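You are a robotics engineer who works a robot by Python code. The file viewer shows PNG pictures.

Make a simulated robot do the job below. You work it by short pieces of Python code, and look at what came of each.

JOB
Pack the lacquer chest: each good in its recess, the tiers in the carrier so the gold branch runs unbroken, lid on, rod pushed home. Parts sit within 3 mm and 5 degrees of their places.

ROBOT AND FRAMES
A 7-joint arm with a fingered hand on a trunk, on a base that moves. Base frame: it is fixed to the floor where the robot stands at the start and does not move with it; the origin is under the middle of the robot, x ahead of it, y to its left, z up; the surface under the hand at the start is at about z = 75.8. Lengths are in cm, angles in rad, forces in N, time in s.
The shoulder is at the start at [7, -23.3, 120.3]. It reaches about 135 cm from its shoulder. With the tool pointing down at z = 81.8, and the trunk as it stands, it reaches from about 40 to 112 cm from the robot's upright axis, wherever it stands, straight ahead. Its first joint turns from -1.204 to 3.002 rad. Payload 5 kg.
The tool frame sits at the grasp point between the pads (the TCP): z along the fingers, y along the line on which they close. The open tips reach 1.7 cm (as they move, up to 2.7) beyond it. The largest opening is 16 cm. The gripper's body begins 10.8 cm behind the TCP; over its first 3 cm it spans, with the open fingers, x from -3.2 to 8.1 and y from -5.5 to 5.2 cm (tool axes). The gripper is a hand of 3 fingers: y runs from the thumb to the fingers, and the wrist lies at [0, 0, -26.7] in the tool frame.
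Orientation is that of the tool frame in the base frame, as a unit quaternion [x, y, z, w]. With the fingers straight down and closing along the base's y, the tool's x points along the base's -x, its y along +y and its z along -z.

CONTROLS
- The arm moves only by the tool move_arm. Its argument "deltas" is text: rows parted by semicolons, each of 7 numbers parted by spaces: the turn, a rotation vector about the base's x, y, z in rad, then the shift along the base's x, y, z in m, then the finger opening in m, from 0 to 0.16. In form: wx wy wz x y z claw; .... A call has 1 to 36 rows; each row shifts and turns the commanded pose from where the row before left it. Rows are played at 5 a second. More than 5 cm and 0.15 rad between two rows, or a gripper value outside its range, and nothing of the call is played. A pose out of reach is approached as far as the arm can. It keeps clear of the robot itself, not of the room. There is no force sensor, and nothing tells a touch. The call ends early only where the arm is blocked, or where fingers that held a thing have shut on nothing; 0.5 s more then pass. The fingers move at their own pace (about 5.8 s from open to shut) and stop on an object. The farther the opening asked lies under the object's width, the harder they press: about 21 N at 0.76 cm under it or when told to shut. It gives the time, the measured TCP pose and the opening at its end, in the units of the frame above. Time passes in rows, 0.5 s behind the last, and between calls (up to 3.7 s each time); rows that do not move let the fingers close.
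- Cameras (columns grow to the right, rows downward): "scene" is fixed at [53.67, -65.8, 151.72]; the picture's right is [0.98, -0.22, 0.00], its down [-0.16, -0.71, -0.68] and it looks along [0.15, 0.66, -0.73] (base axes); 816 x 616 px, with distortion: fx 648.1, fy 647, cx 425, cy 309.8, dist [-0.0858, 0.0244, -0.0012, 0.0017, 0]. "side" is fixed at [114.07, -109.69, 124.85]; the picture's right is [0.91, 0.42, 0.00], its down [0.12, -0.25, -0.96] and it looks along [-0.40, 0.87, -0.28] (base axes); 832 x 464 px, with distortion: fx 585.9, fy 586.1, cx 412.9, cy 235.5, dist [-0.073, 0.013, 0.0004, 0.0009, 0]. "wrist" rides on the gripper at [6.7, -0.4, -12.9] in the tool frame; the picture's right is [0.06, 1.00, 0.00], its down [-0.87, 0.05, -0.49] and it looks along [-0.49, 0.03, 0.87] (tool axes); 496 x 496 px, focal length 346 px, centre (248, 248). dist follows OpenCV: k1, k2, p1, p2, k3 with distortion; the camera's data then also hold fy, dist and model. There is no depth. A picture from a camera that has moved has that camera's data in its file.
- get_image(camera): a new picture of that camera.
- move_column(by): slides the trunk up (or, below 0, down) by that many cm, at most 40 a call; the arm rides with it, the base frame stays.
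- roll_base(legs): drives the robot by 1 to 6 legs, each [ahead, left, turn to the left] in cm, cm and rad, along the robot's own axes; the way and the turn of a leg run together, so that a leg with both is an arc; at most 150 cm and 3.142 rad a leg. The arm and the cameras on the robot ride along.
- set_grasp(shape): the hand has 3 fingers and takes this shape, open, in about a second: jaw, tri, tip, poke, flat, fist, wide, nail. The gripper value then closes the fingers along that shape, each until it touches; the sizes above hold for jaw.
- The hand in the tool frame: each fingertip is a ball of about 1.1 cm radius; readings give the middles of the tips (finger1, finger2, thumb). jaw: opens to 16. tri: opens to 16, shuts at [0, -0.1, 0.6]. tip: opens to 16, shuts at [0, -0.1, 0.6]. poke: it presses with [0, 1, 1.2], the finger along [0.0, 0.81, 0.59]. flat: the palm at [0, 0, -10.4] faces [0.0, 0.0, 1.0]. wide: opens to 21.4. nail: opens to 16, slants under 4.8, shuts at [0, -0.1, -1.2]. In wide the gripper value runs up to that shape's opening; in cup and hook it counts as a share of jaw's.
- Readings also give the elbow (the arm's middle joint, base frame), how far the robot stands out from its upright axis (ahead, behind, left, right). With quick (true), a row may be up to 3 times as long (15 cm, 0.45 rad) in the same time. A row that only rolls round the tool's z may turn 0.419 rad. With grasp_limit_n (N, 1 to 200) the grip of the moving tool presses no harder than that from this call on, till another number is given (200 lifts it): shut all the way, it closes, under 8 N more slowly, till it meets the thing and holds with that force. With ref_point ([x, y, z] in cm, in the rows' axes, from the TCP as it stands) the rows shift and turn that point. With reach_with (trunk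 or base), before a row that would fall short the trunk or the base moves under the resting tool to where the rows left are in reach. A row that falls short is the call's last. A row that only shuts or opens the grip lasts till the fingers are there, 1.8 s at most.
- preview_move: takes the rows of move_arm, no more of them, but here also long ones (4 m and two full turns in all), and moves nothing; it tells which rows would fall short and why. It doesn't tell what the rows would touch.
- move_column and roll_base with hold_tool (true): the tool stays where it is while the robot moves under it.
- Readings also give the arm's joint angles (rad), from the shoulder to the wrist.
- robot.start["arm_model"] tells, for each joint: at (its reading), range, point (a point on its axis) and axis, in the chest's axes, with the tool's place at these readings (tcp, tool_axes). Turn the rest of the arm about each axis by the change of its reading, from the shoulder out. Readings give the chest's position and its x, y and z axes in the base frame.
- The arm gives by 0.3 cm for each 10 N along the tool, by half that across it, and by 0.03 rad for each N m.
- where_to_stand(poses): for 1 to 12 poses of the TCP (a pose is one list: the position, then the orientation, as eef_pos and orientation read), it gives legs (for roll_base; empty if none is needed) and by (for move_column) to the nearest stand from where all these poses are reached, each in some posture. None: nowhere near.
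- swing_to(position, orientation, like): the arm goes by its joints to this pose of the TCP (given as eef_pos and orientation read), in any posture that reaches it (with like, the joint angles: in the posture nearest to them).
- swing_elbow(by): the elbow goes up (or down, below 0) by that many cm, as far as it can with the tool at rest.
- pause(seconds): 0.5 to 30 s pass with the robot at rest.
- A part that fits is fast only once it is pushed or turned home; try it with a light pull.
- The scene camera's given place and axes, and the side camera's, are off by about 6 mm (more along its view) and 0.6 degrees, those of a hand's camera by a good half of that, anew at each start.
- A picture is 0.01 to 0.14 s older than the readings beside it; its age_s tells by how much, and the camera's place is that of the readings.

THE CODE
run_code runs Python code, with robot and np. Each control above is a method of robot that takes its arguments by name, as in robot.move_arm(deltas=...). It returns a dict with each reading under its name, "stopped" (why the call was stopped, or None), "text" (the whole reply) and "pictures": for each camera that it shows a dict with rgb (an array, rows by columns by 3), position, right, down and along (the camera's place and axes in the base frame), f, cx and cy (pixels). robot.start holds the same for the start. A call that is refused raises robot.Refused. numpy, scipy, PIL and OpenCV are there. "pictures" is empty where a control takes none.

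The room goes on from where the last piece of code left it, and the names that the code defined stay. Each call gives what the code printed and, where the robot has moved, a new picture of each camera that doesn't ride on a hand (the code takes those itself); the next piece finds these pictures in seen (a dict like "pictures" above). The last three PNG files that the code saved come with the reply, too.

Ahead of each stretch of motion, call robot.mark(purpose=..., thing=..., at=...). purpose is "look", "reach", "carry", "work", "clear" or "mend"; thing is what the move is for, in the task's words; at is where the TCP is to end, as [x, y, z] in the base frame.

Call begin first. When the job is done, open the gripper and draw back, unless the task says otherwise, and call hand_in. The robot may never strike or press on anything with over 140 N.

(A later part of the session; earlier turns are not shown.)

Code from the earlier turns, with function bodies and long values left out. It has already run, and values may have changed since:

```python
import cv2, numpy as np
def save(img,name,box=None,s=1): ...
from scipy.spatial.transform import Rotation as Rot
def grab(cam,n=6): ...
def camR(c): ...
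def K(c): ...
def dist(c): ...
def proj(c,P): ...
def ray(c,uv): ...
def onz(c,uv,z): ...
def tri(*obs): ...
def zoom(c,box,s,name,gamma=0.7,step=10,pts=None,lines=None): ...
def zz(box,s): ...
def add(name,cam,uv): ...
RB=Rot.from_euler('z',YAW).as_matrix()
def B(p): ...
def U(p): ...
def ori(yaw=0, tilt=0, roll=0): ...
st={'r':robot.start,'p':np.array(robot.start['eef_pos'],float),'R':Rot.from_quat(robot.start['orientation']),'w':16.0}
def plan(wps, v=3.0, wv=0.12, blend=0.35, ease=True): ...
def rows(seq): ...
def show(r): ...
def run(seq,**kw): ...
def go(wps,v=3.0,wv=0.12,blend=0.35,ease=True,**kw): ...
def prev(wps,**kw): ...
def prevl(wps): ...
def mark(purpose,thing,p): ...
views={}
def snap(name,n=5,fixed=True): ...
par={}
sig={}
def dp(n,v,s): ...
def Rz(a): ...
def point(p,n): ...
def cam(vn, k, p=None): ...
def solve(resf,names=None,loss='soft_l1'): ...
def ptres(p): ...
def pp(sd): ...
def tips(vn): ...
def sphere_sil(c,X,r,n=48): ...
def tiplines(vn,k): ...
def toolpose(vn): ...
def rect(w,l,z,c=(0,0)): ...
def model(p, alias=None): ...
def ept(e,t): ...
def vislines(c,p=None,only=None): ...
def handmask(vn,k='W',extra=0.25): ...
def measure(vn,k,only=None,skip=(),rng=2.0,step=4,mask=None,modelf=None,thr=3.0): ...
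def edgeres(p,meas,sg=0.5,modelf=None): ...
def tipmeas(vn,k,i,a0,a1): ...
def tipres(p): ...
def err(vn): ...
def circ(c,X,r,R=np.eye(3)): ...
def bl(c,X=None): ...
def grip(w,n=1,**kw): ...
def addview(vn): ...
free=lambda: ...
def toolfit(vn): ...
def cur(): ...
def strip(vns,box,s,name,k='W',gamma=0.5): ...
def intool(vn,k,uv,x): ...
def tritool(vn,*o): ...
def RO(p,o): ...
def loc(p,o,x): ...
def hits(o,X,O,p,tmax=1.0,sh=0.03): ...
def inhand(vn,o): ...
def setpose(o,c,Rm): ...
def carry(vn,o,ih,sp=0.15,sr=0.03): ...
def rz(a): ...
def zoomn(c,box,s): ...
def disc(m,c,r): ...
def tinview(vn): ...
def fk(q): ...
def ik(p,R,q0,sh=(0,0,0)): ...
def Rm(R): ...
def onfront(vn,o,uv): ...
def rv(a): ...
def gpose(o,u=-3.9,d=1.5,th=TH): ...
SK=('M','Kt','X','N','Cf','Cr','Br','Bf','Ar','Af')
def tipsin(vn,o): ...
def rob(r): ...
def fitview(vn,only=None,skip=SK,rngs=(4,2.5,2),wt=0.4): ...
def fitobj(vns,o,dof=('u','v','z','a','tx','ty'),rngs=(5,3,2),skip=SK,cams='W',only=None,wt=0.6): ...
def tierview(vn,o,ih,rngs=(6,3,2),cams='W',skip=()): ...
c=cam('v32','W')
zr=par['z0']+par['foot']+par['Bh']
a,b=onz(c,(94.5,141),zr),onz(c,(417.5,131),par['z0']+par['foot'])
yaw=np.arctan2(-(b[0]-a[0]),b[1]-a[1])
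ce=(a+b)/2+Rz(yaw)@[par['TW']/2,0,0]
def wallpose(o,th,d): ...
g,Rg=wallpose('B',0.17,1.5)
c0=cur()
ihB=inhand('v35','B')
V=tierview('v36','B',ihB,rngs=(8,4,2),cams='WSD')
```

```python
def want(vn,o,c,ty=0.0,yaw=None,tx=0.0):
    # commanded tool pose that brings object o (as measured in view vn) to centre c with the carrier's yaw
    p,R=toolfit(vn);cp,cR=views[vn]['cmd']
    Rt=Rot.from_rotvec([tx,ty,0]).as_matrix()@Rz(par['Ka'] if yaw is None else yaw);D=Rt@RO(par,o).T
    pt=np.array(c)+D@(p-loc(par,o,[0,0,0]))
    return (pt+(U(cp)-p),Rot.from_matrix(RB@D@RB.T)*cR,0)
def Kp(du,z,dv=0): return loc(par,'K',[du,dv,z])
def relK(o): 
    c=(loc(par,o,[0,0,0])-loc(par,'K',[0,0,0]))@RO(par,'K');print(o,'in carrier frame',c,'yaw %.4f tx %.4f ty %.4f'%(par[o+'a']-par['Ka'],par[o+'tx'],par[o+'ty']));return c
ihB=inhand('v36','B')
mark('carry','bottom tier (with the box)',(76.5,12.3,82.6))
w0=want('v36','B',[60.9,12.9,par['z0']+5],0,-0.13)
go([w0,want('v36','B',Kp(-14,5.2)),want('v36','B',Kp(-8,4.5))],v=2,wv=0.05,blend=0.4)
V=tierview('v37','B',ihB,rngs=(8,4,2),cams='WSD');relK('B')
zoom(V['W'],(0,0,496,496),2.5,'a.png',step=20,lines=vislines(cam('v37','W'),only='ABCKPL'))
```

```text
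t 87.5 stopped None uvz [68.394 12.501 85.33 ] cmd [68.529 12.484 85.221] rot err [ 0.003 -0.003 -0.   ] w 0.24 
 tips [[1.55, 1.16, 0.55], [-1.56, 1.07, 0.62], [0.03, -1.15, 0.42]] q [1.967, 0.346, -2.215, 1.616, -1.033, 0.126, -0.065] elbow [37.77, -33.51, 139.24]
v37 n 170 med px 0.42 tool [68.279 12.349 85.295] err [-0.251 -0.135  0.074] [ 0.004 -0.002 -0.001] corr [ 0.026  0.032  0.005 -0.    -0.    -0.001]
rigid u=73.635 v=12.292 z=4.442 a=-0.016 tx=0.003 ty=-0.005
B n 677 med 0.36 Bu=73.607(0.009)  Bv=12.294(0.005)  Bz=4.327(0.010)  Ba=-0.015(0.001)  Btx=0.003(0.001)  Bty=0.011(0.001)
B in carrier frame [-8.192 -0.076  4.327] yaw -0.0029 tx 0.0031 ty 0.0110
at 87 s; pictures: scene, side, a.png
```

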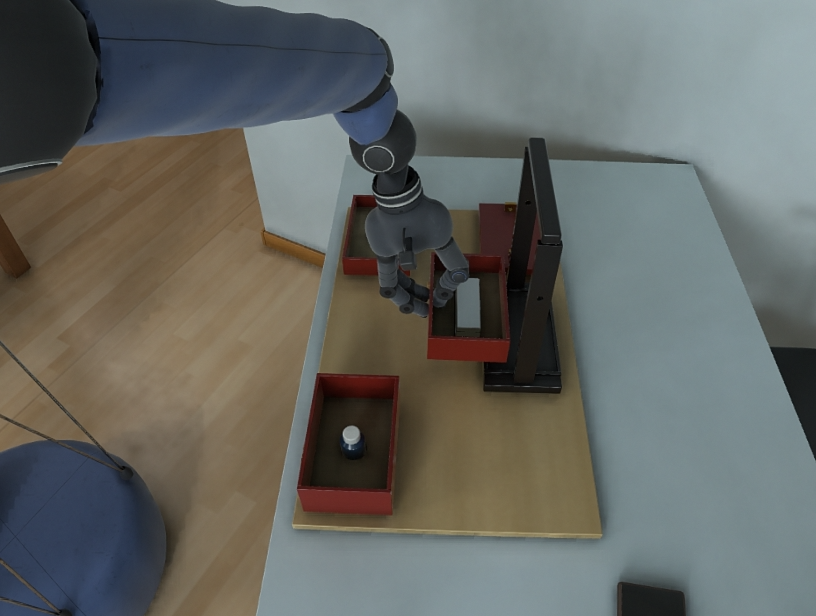

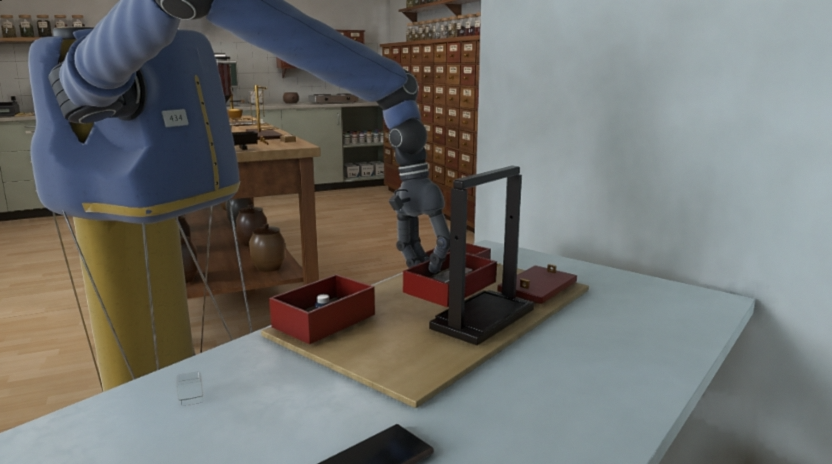

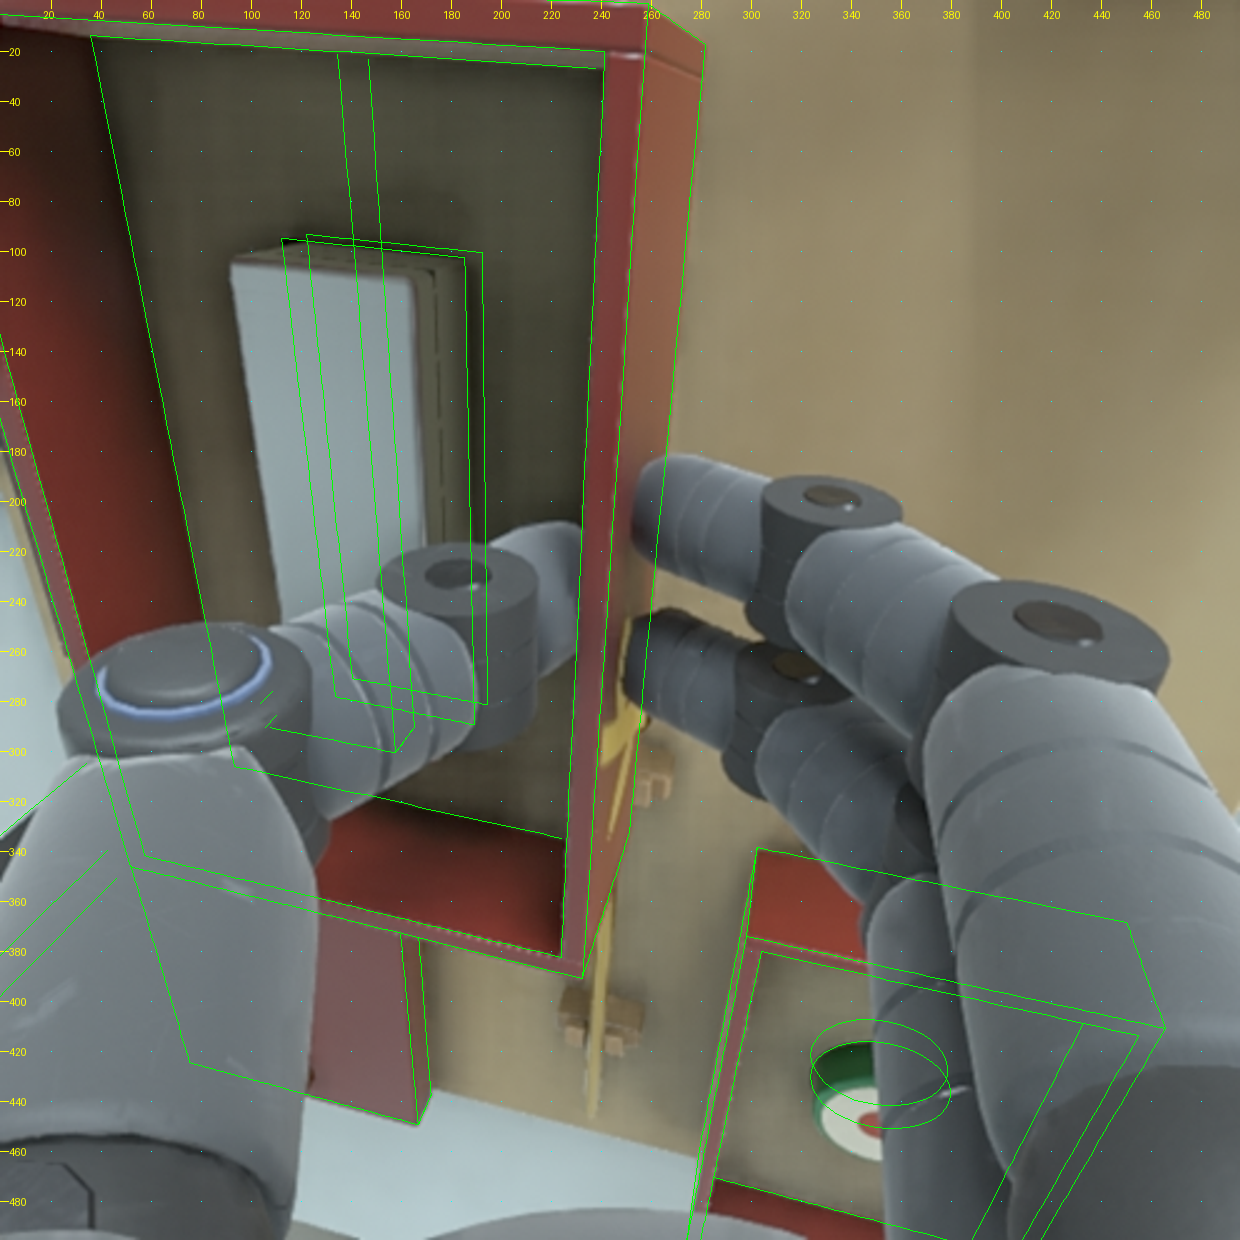

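```python
model1=model
dp('Kl',2.0,0.3)
def model(p):
    E,O=model1(p)
    O=[b for b in O if not(b[0]=='K' and b[1][1]==-p['TL']/2)]
    TW,TL,wt=p['TW'],p['TL'],p['wt']
    for o in 'ABC': O.append((o,[-TW/2+.1,-TL/2+.1,p['foot']],[TW/2-.1,TL/2-.1,p['ins']-.05]))
    for n,pts in(('Kl',rect(TW,TL,p['Kl'])),('Kj',rect(TW-2*wt,TL-2*wt,p['Kl']))):
        q=loc(p,'K',pts)
        for i in range(4): E[f'{n}{i}']=('seg',q[i],q[(i+1)%4])
    O.append(('K',[-TW/2,-TL/2,0],[TW/2,TL/2,p['Kl']]))
    return E,O
keep={n:par['B'+n] for n in('u','v','z','a','tx','ty')}
setpose('B',[59.3,12.3,par['z0']],Rz(0))
mm={(vn,'W'):measure(vn,'W',only=['Kl','Kj'],rng=2) for vn in('v0','v1','v15','v16','v29')}
sd,s=solve(lambda p:rob(edgeres(p,mm,0.7)),['Kl'],loss='linear');pp(sd)
for n,v in keep.items(): par['B'+n]=v
def tierview(vn,o,ih,rngs=(7,3.5,2),cams='SD',skip=(),snapit=True,dof=('u','v','z','a','tx','ty')):
    if snapit: snap(vn)
    addview(vn)
    if ih is not None: carry(vn,o,ih,0.3,0.05)
    names=[f'{vn}{a}{k}' for a in 'pr' for k in range(3)]+[o+n for n in dof]
    for rng in rngs:
        m={(vn,'W'):measure(vn,'W',only=[o],skip=SK+skip,rng=rng,mask=handmask(vn,'W',0))+measure(vn,'W',skip=SK+skip+(o,),rng=min(rng,3.5))}
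        m2={(vn,k):measure(vn,k,only=[o],skip=SK+skip,rng=max(1.25,rng/2.5),mask=handmask(vn,k,0),step=3) for k in cams}
        sd,s=solve(lambda p:(rng/2)*np.concatenate([0.5*rob(edgeres(p,m,0.35*rng))]+([0.5*rob(edgeres(p,m2,0.2*rng))] if cams else [])),names,loss='linear')
    p,R=toolfit(vn);cp,cR=views[vn]['cmd']
    print(vn,'med px %.2f'%(np.median(abs(edgeres(par,m)))*.5),'tool',p,'err',p-U(cp),Rot.from_matrix(R@(RB.T@cR.as_matrix()).T).as_rotvec(),'corr',np.array([par[n] for n in names[:6]]))
    relK(o);return views[vn]
def pics(vn,o,sb=(440,200,590,400),db=(400,220,560,360)):
    V=views[vn]
    zoom(V['W'],(0,0,496,496),2.5,'a.png',step=20,lines=vislines(cam(vn,'W'),only='ABCKPL'))
    zoom(V['D'],db,8,'b.png',gamma=0.6);zoom(V['S'],sb,6,'c.png',gamma=0.6)
ihB=inhand('v37','B')
go([want('v37','B',Kp(-1.5,3.0),-0.008),want('v37','B',Kp(0,2.4),-0.008)],v=1.3)
V=tierview('v38','B',ihB);pics('v38','B')
```

```text
Kl=2.035(0.005)
t 89.6 stopped None uvz [76.645 12.589 83.13 ] cmd [76.648 12.458 83.192] rot err [ 0.001 -0.001 -0.001] w 0.24 
 tips [[1.55, 1.16, 0.55], [-1.56, 1.07, 0.62], [-0.03, -1.12, 0.47]] q [1.88, 0.311, -2.194, 1.386, -1.047, 0.143, -0.225] elbow [39.83, -31.38, 134.87]
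v38 med px 0.30 tool [76.57  12.571 83.11 ] err [-0.078  0.113 -0.081] [ 0.    -0.002 -0.   ] corr [-0.001  0.038 -0.014  0.001 -0.    -0.002]
B in carrier frame [0.083 0.234 2.253] yaw 0.0003 tx -0.0052 ty 0.0067
at 90 s; pictures: scene, side, a.png, b.png, c.png
```

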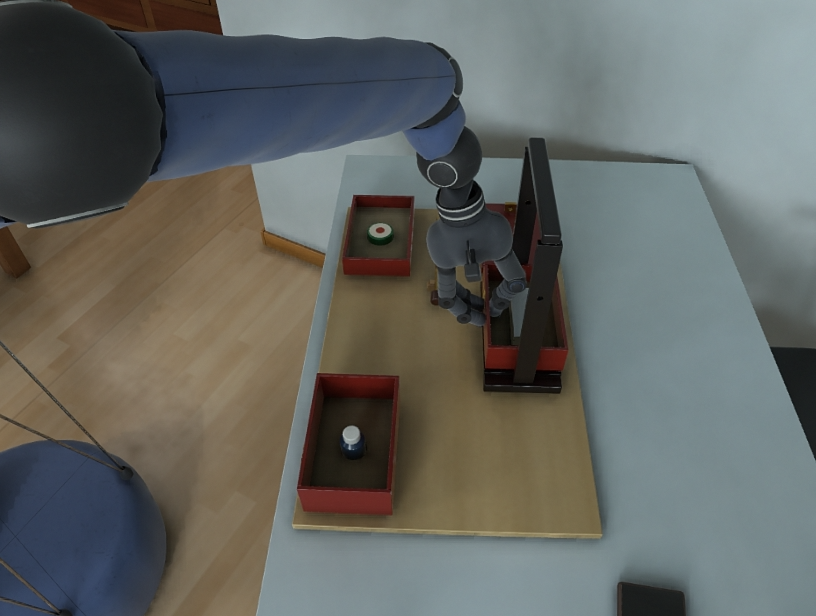

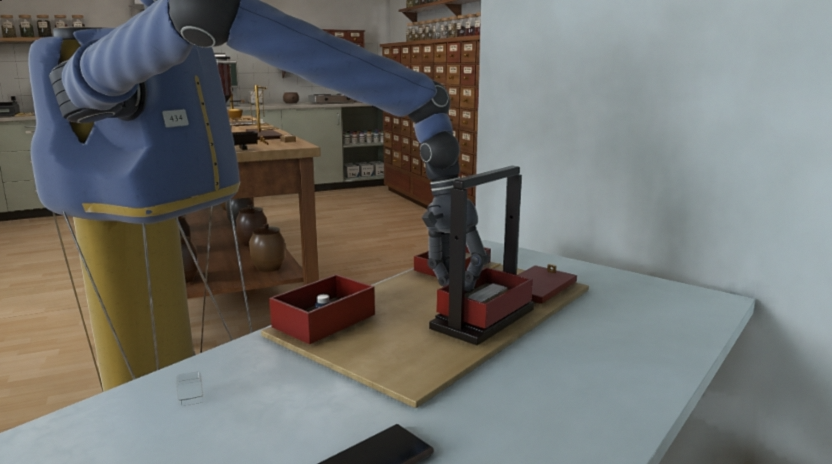

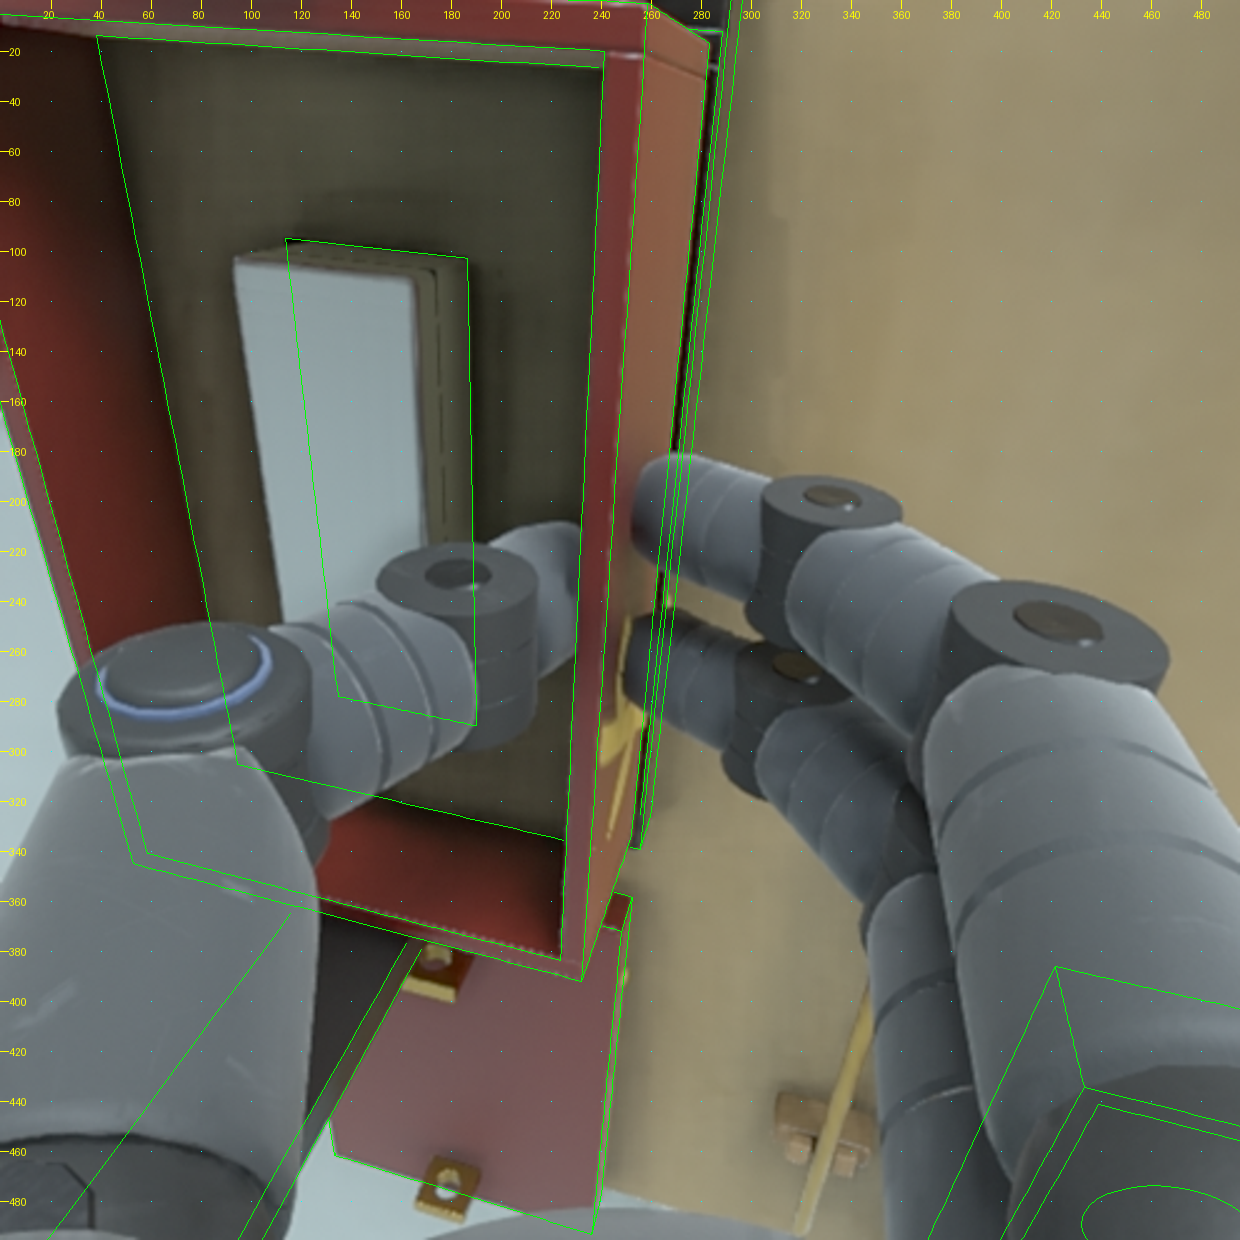

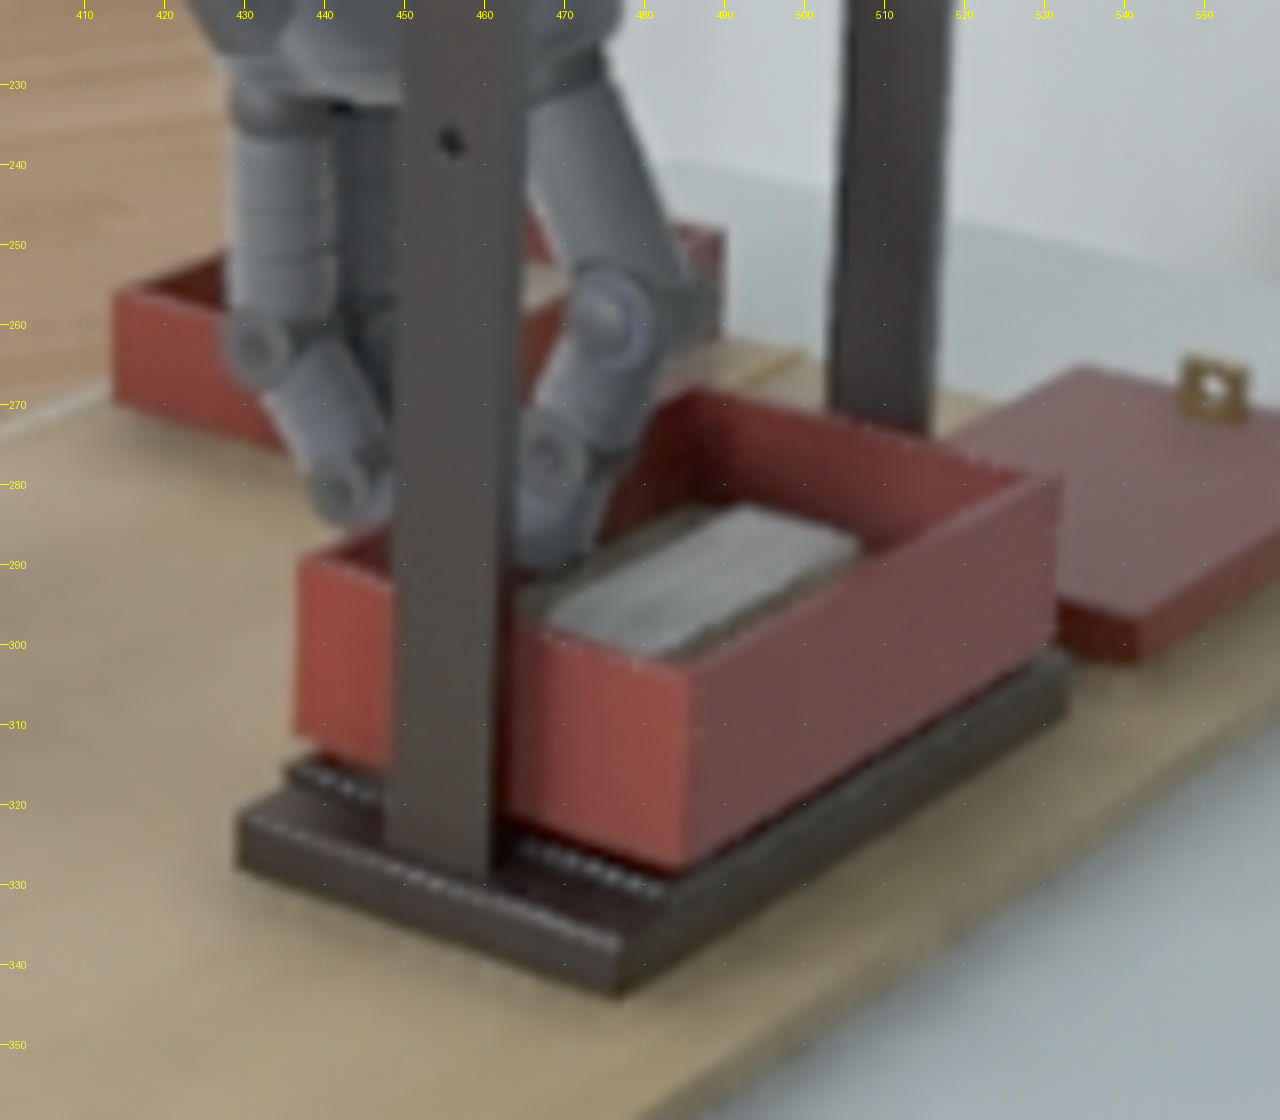

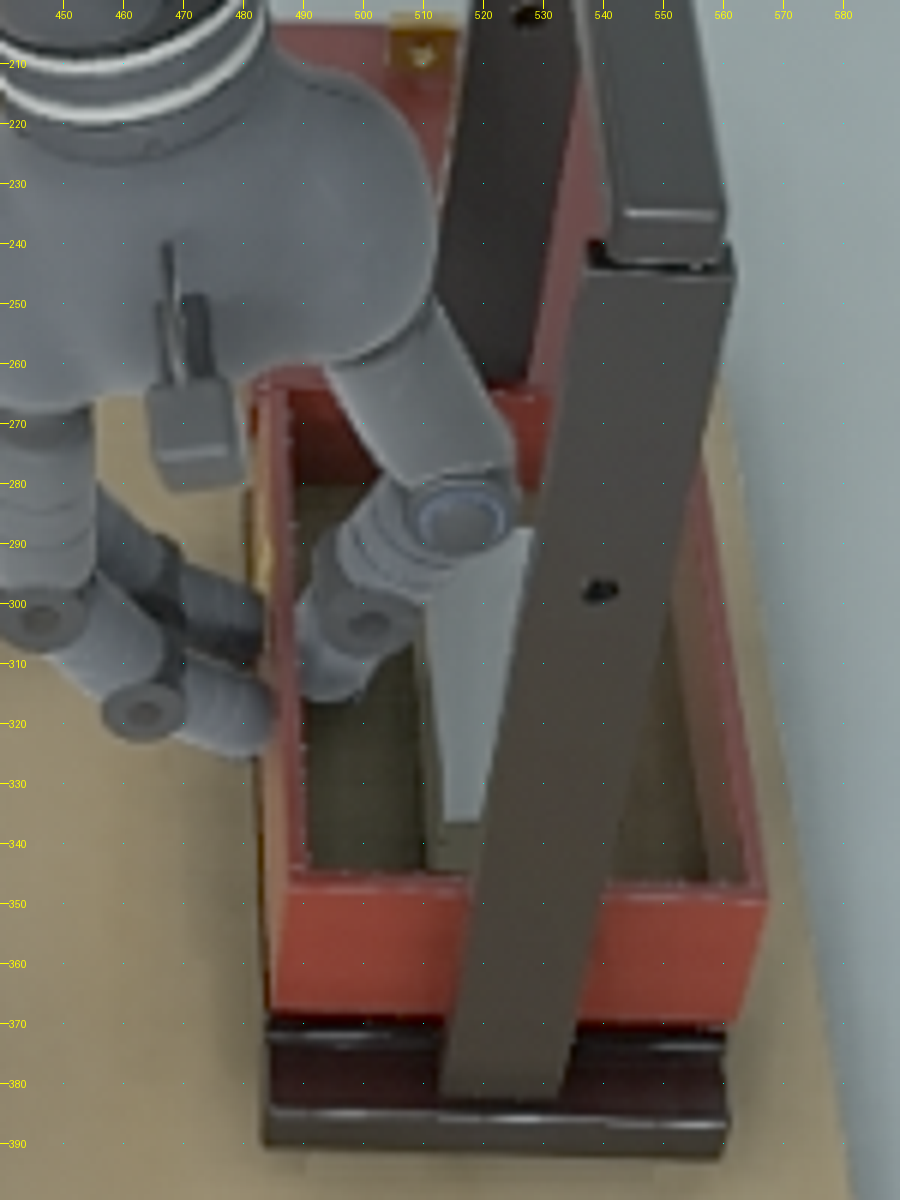

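```python
def seq(ws): return [(B(p),R,w) for p,R,w in ws]
ihB=inhand('v38','B')
run(seq([want('v38','B',Kp(0,z),0.0) for z in (2.27,2.22,2.2)]))
V=tierview('v39','B',ihB,rngs=(3.5,2,2));c=relK('B')
if abs(c[0])<0.09 and abs(c[1])<0.09:
    run(seq([want('v39','B',Kp(0,z),0.0) for z in (2.1,1.95,1.8,1.62)]))
    V=tierview('v40','B',ihB,rngs=(3.5,2,2));pics('v40','B')
```

```text
t 90.2 stopped None uvz [76.546 12.327 83.18 ] cmd [76.538 12.206 83.104] rot err [ 0.003  0.002 -0.   ] w 0.24 
 tips [[1.55, 1.16, 0.55], [-1.56, 1.07, 0.62], [-0.03, -1.12, 0.47]] q [1.88, 0.321, -2.192, 1.398, -1.038, 0.134, -0.222] elbow [39.82, -31.61, 134.68]
v39 med px 0.24 tool [76.426 12.33  83.084] err [-0.112  0.124 -0.019] [ 0.004  0.002 -0.002] corr [-0.03  -0.026 -0.064 -0.    -0.001 -0.001]
B in carrier frame [-0.027  0.017  2.234] yaw -0.0012 tx 0.0048 ty 0.0009
B in carrier frame [-0.027  0.017  2.234] yaw -0.0012 tx 0.0048 ty 0.0009
t 91.4 stopped None uvz [76.476 12.36  82.64 ] cmd [76.561 12.2   82.484] rot err [ 0.003 -0.    -0.002] w 0.24 
 tips [[1.55, 1.16, 0.55], [-1.56, 1.07, 0.62], [-0.01, -1.21, 0.34]] q [1.874, 0.316, -2.196, 1.396, -1.04, 0.126, -0.22] elbow [39.8, -31.72, 134.58]
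v40 med px 0.25 tool [76.438 12.312 82.608] err [-0.123  0.112  0.123] [-0.    -0.002 -0.003] corr [-0.096 -0.037 -0.083 -0.001 -0.001 -0.001]
B in carrier frame [ 0.034 -0.022  1.855] yaw -0.0001 tx -0.0025 ty -0.0153
at 91 s; pictures: scene, side, a.png, b.png, c.png
```

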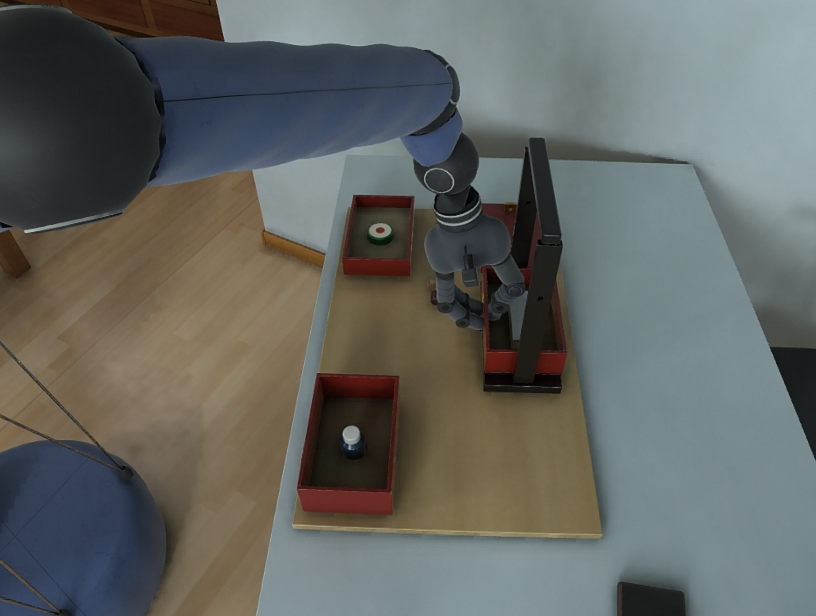

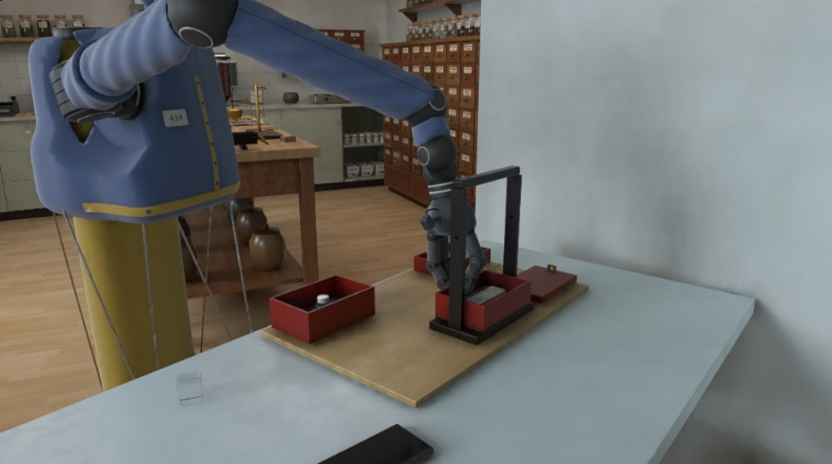

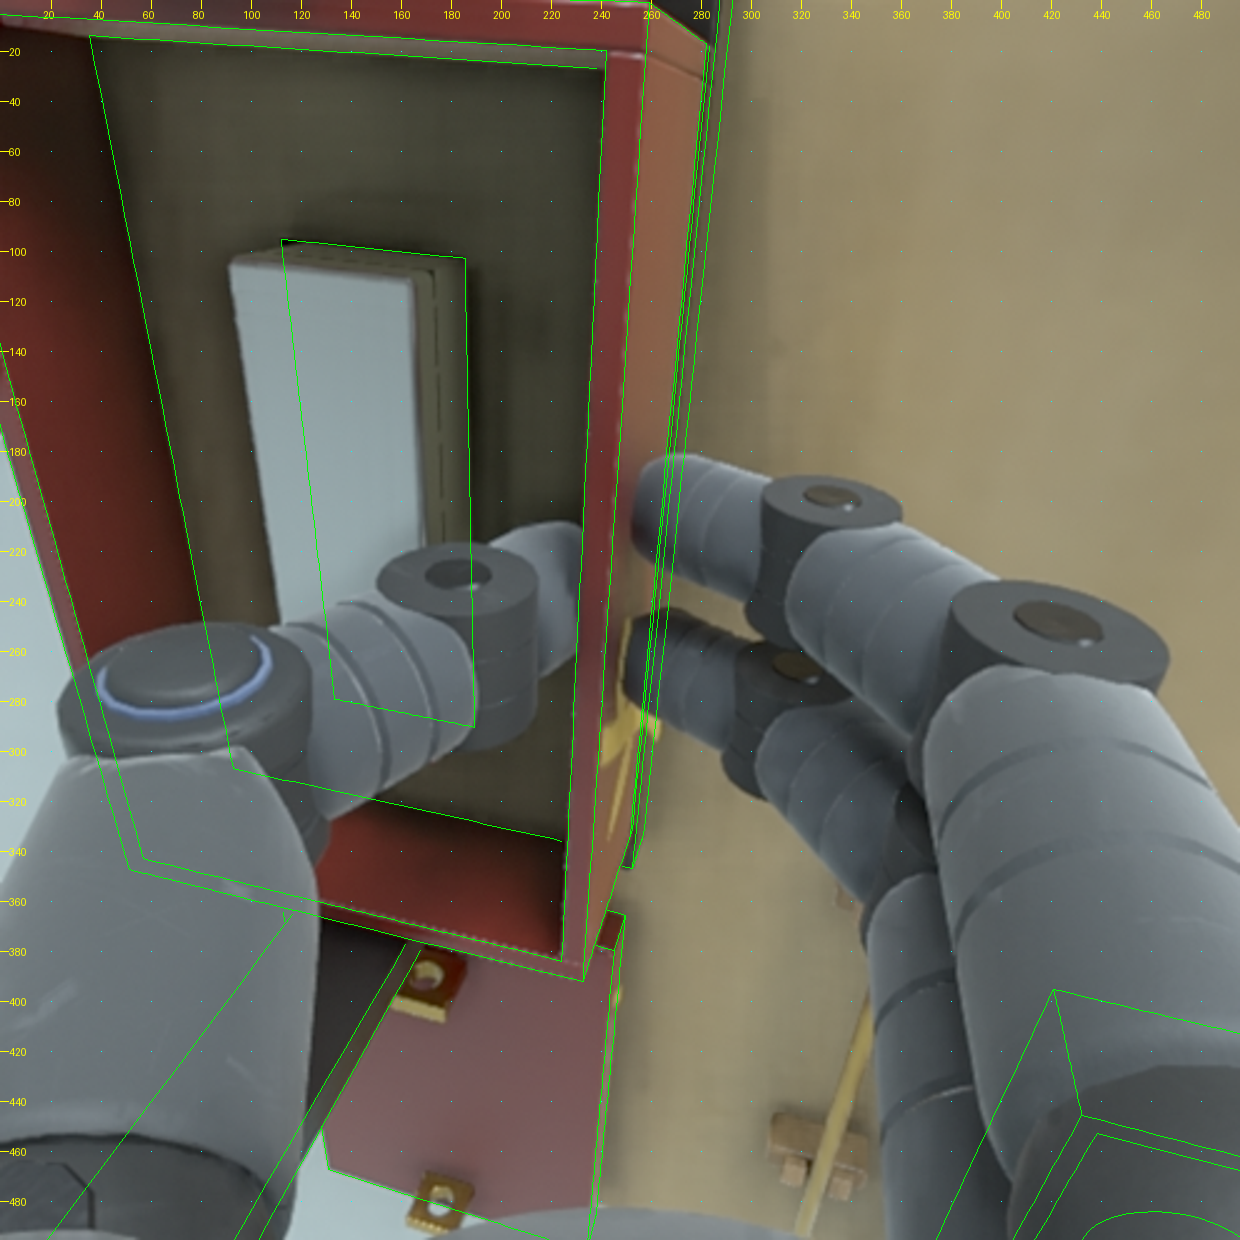

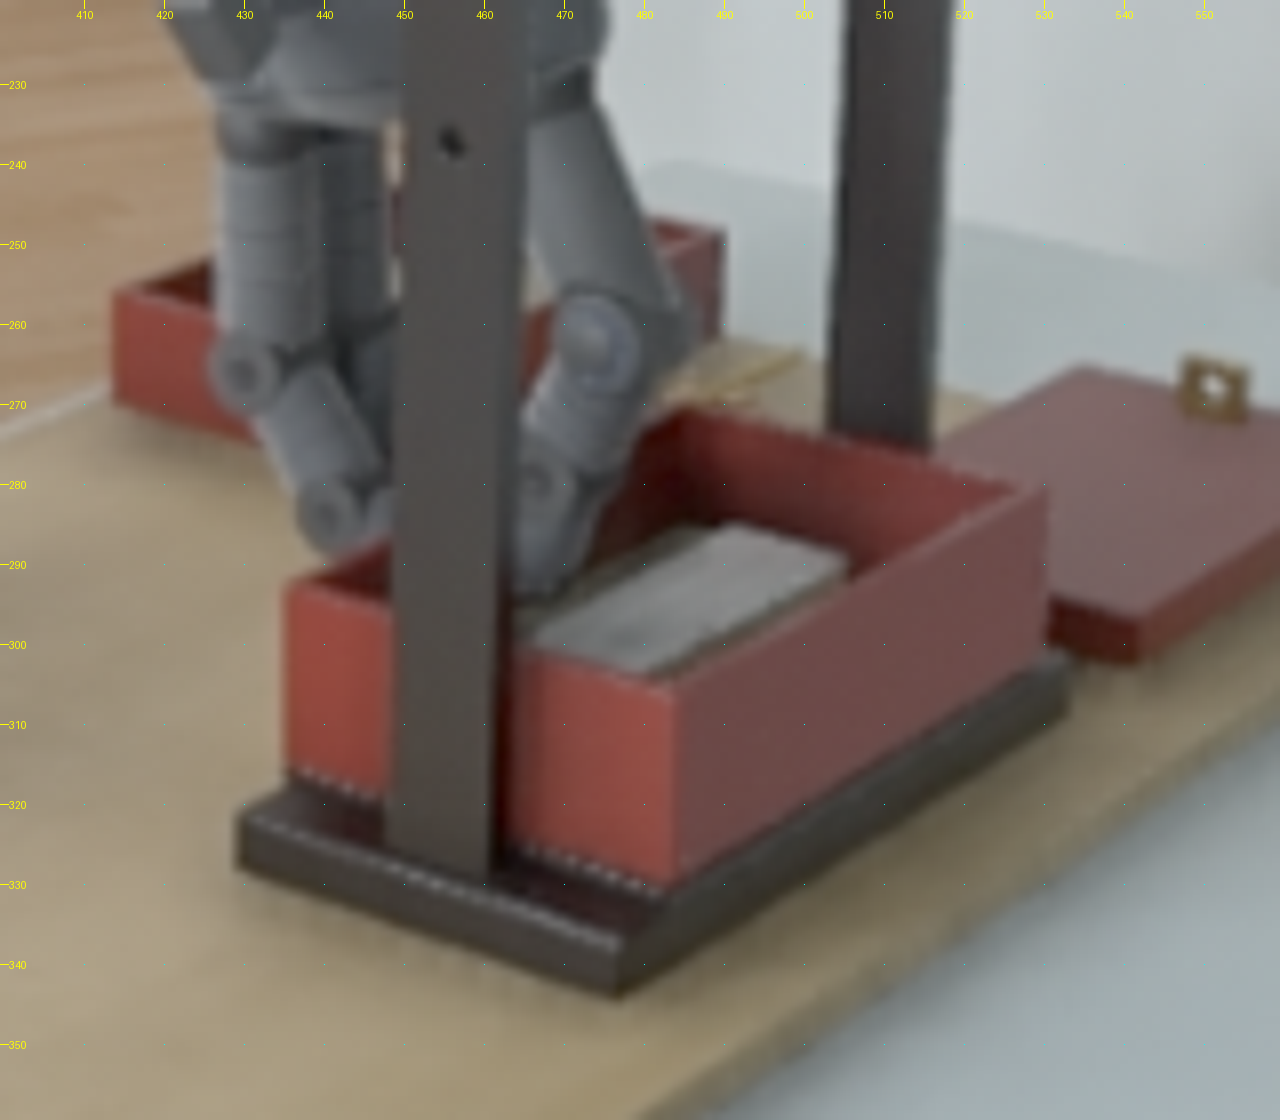

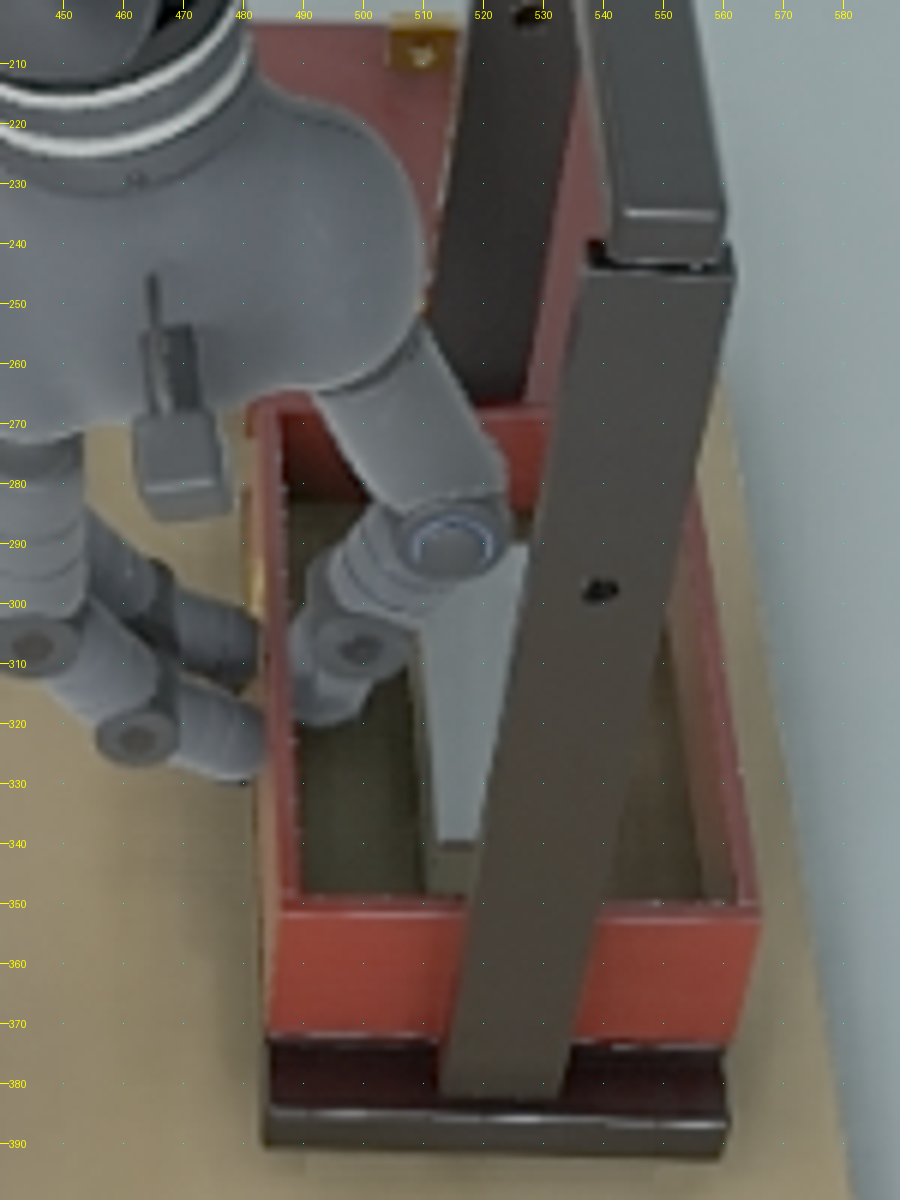

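```python
c0=cur();Rn=rv([0,0.008,0])*st['R']
run([(B(c0+d),Rn,0) for d in ([-0.05,0,0],[-0.1,0,0],[-0.1,0,-0.06],[-0.08,0,-0.12])])
V=tierview('v41','B',ihB,rngs=(3.5,2,2));pics('v41','B')
```

```text
t 92.4 stopped None uvz [76.476 12.36  82.62 ] cmd [76.481 12.2   82.364] rot err [ 0.002 -0.003 -0.003] w 0.24 
 tips [[1.55, 1.16, 0.55], [-1.56, 1.07, 0.62], [-0.01, -1.21, 0.34]] q [1.873, 0.316, -2.194, 1.388, -1.04, 0.136, -0.227] elbow [40.01, -31.53, 134.18]
v41 med px 0.26 tool [76.436 12.319 82.553] err [-0.045  0.119  0.189] [ 0.002 -0.001 -0.003] corr [-0.03  -0.011  0.028 -0.    -0.    -0.001]
B in carrier frame [ 0.03  -0.011  1.822] yaw -0.0004 tx -0.0021 ty -0.0159
at 92 s; pictures: scene, side, a.png, b.png, c.png
```

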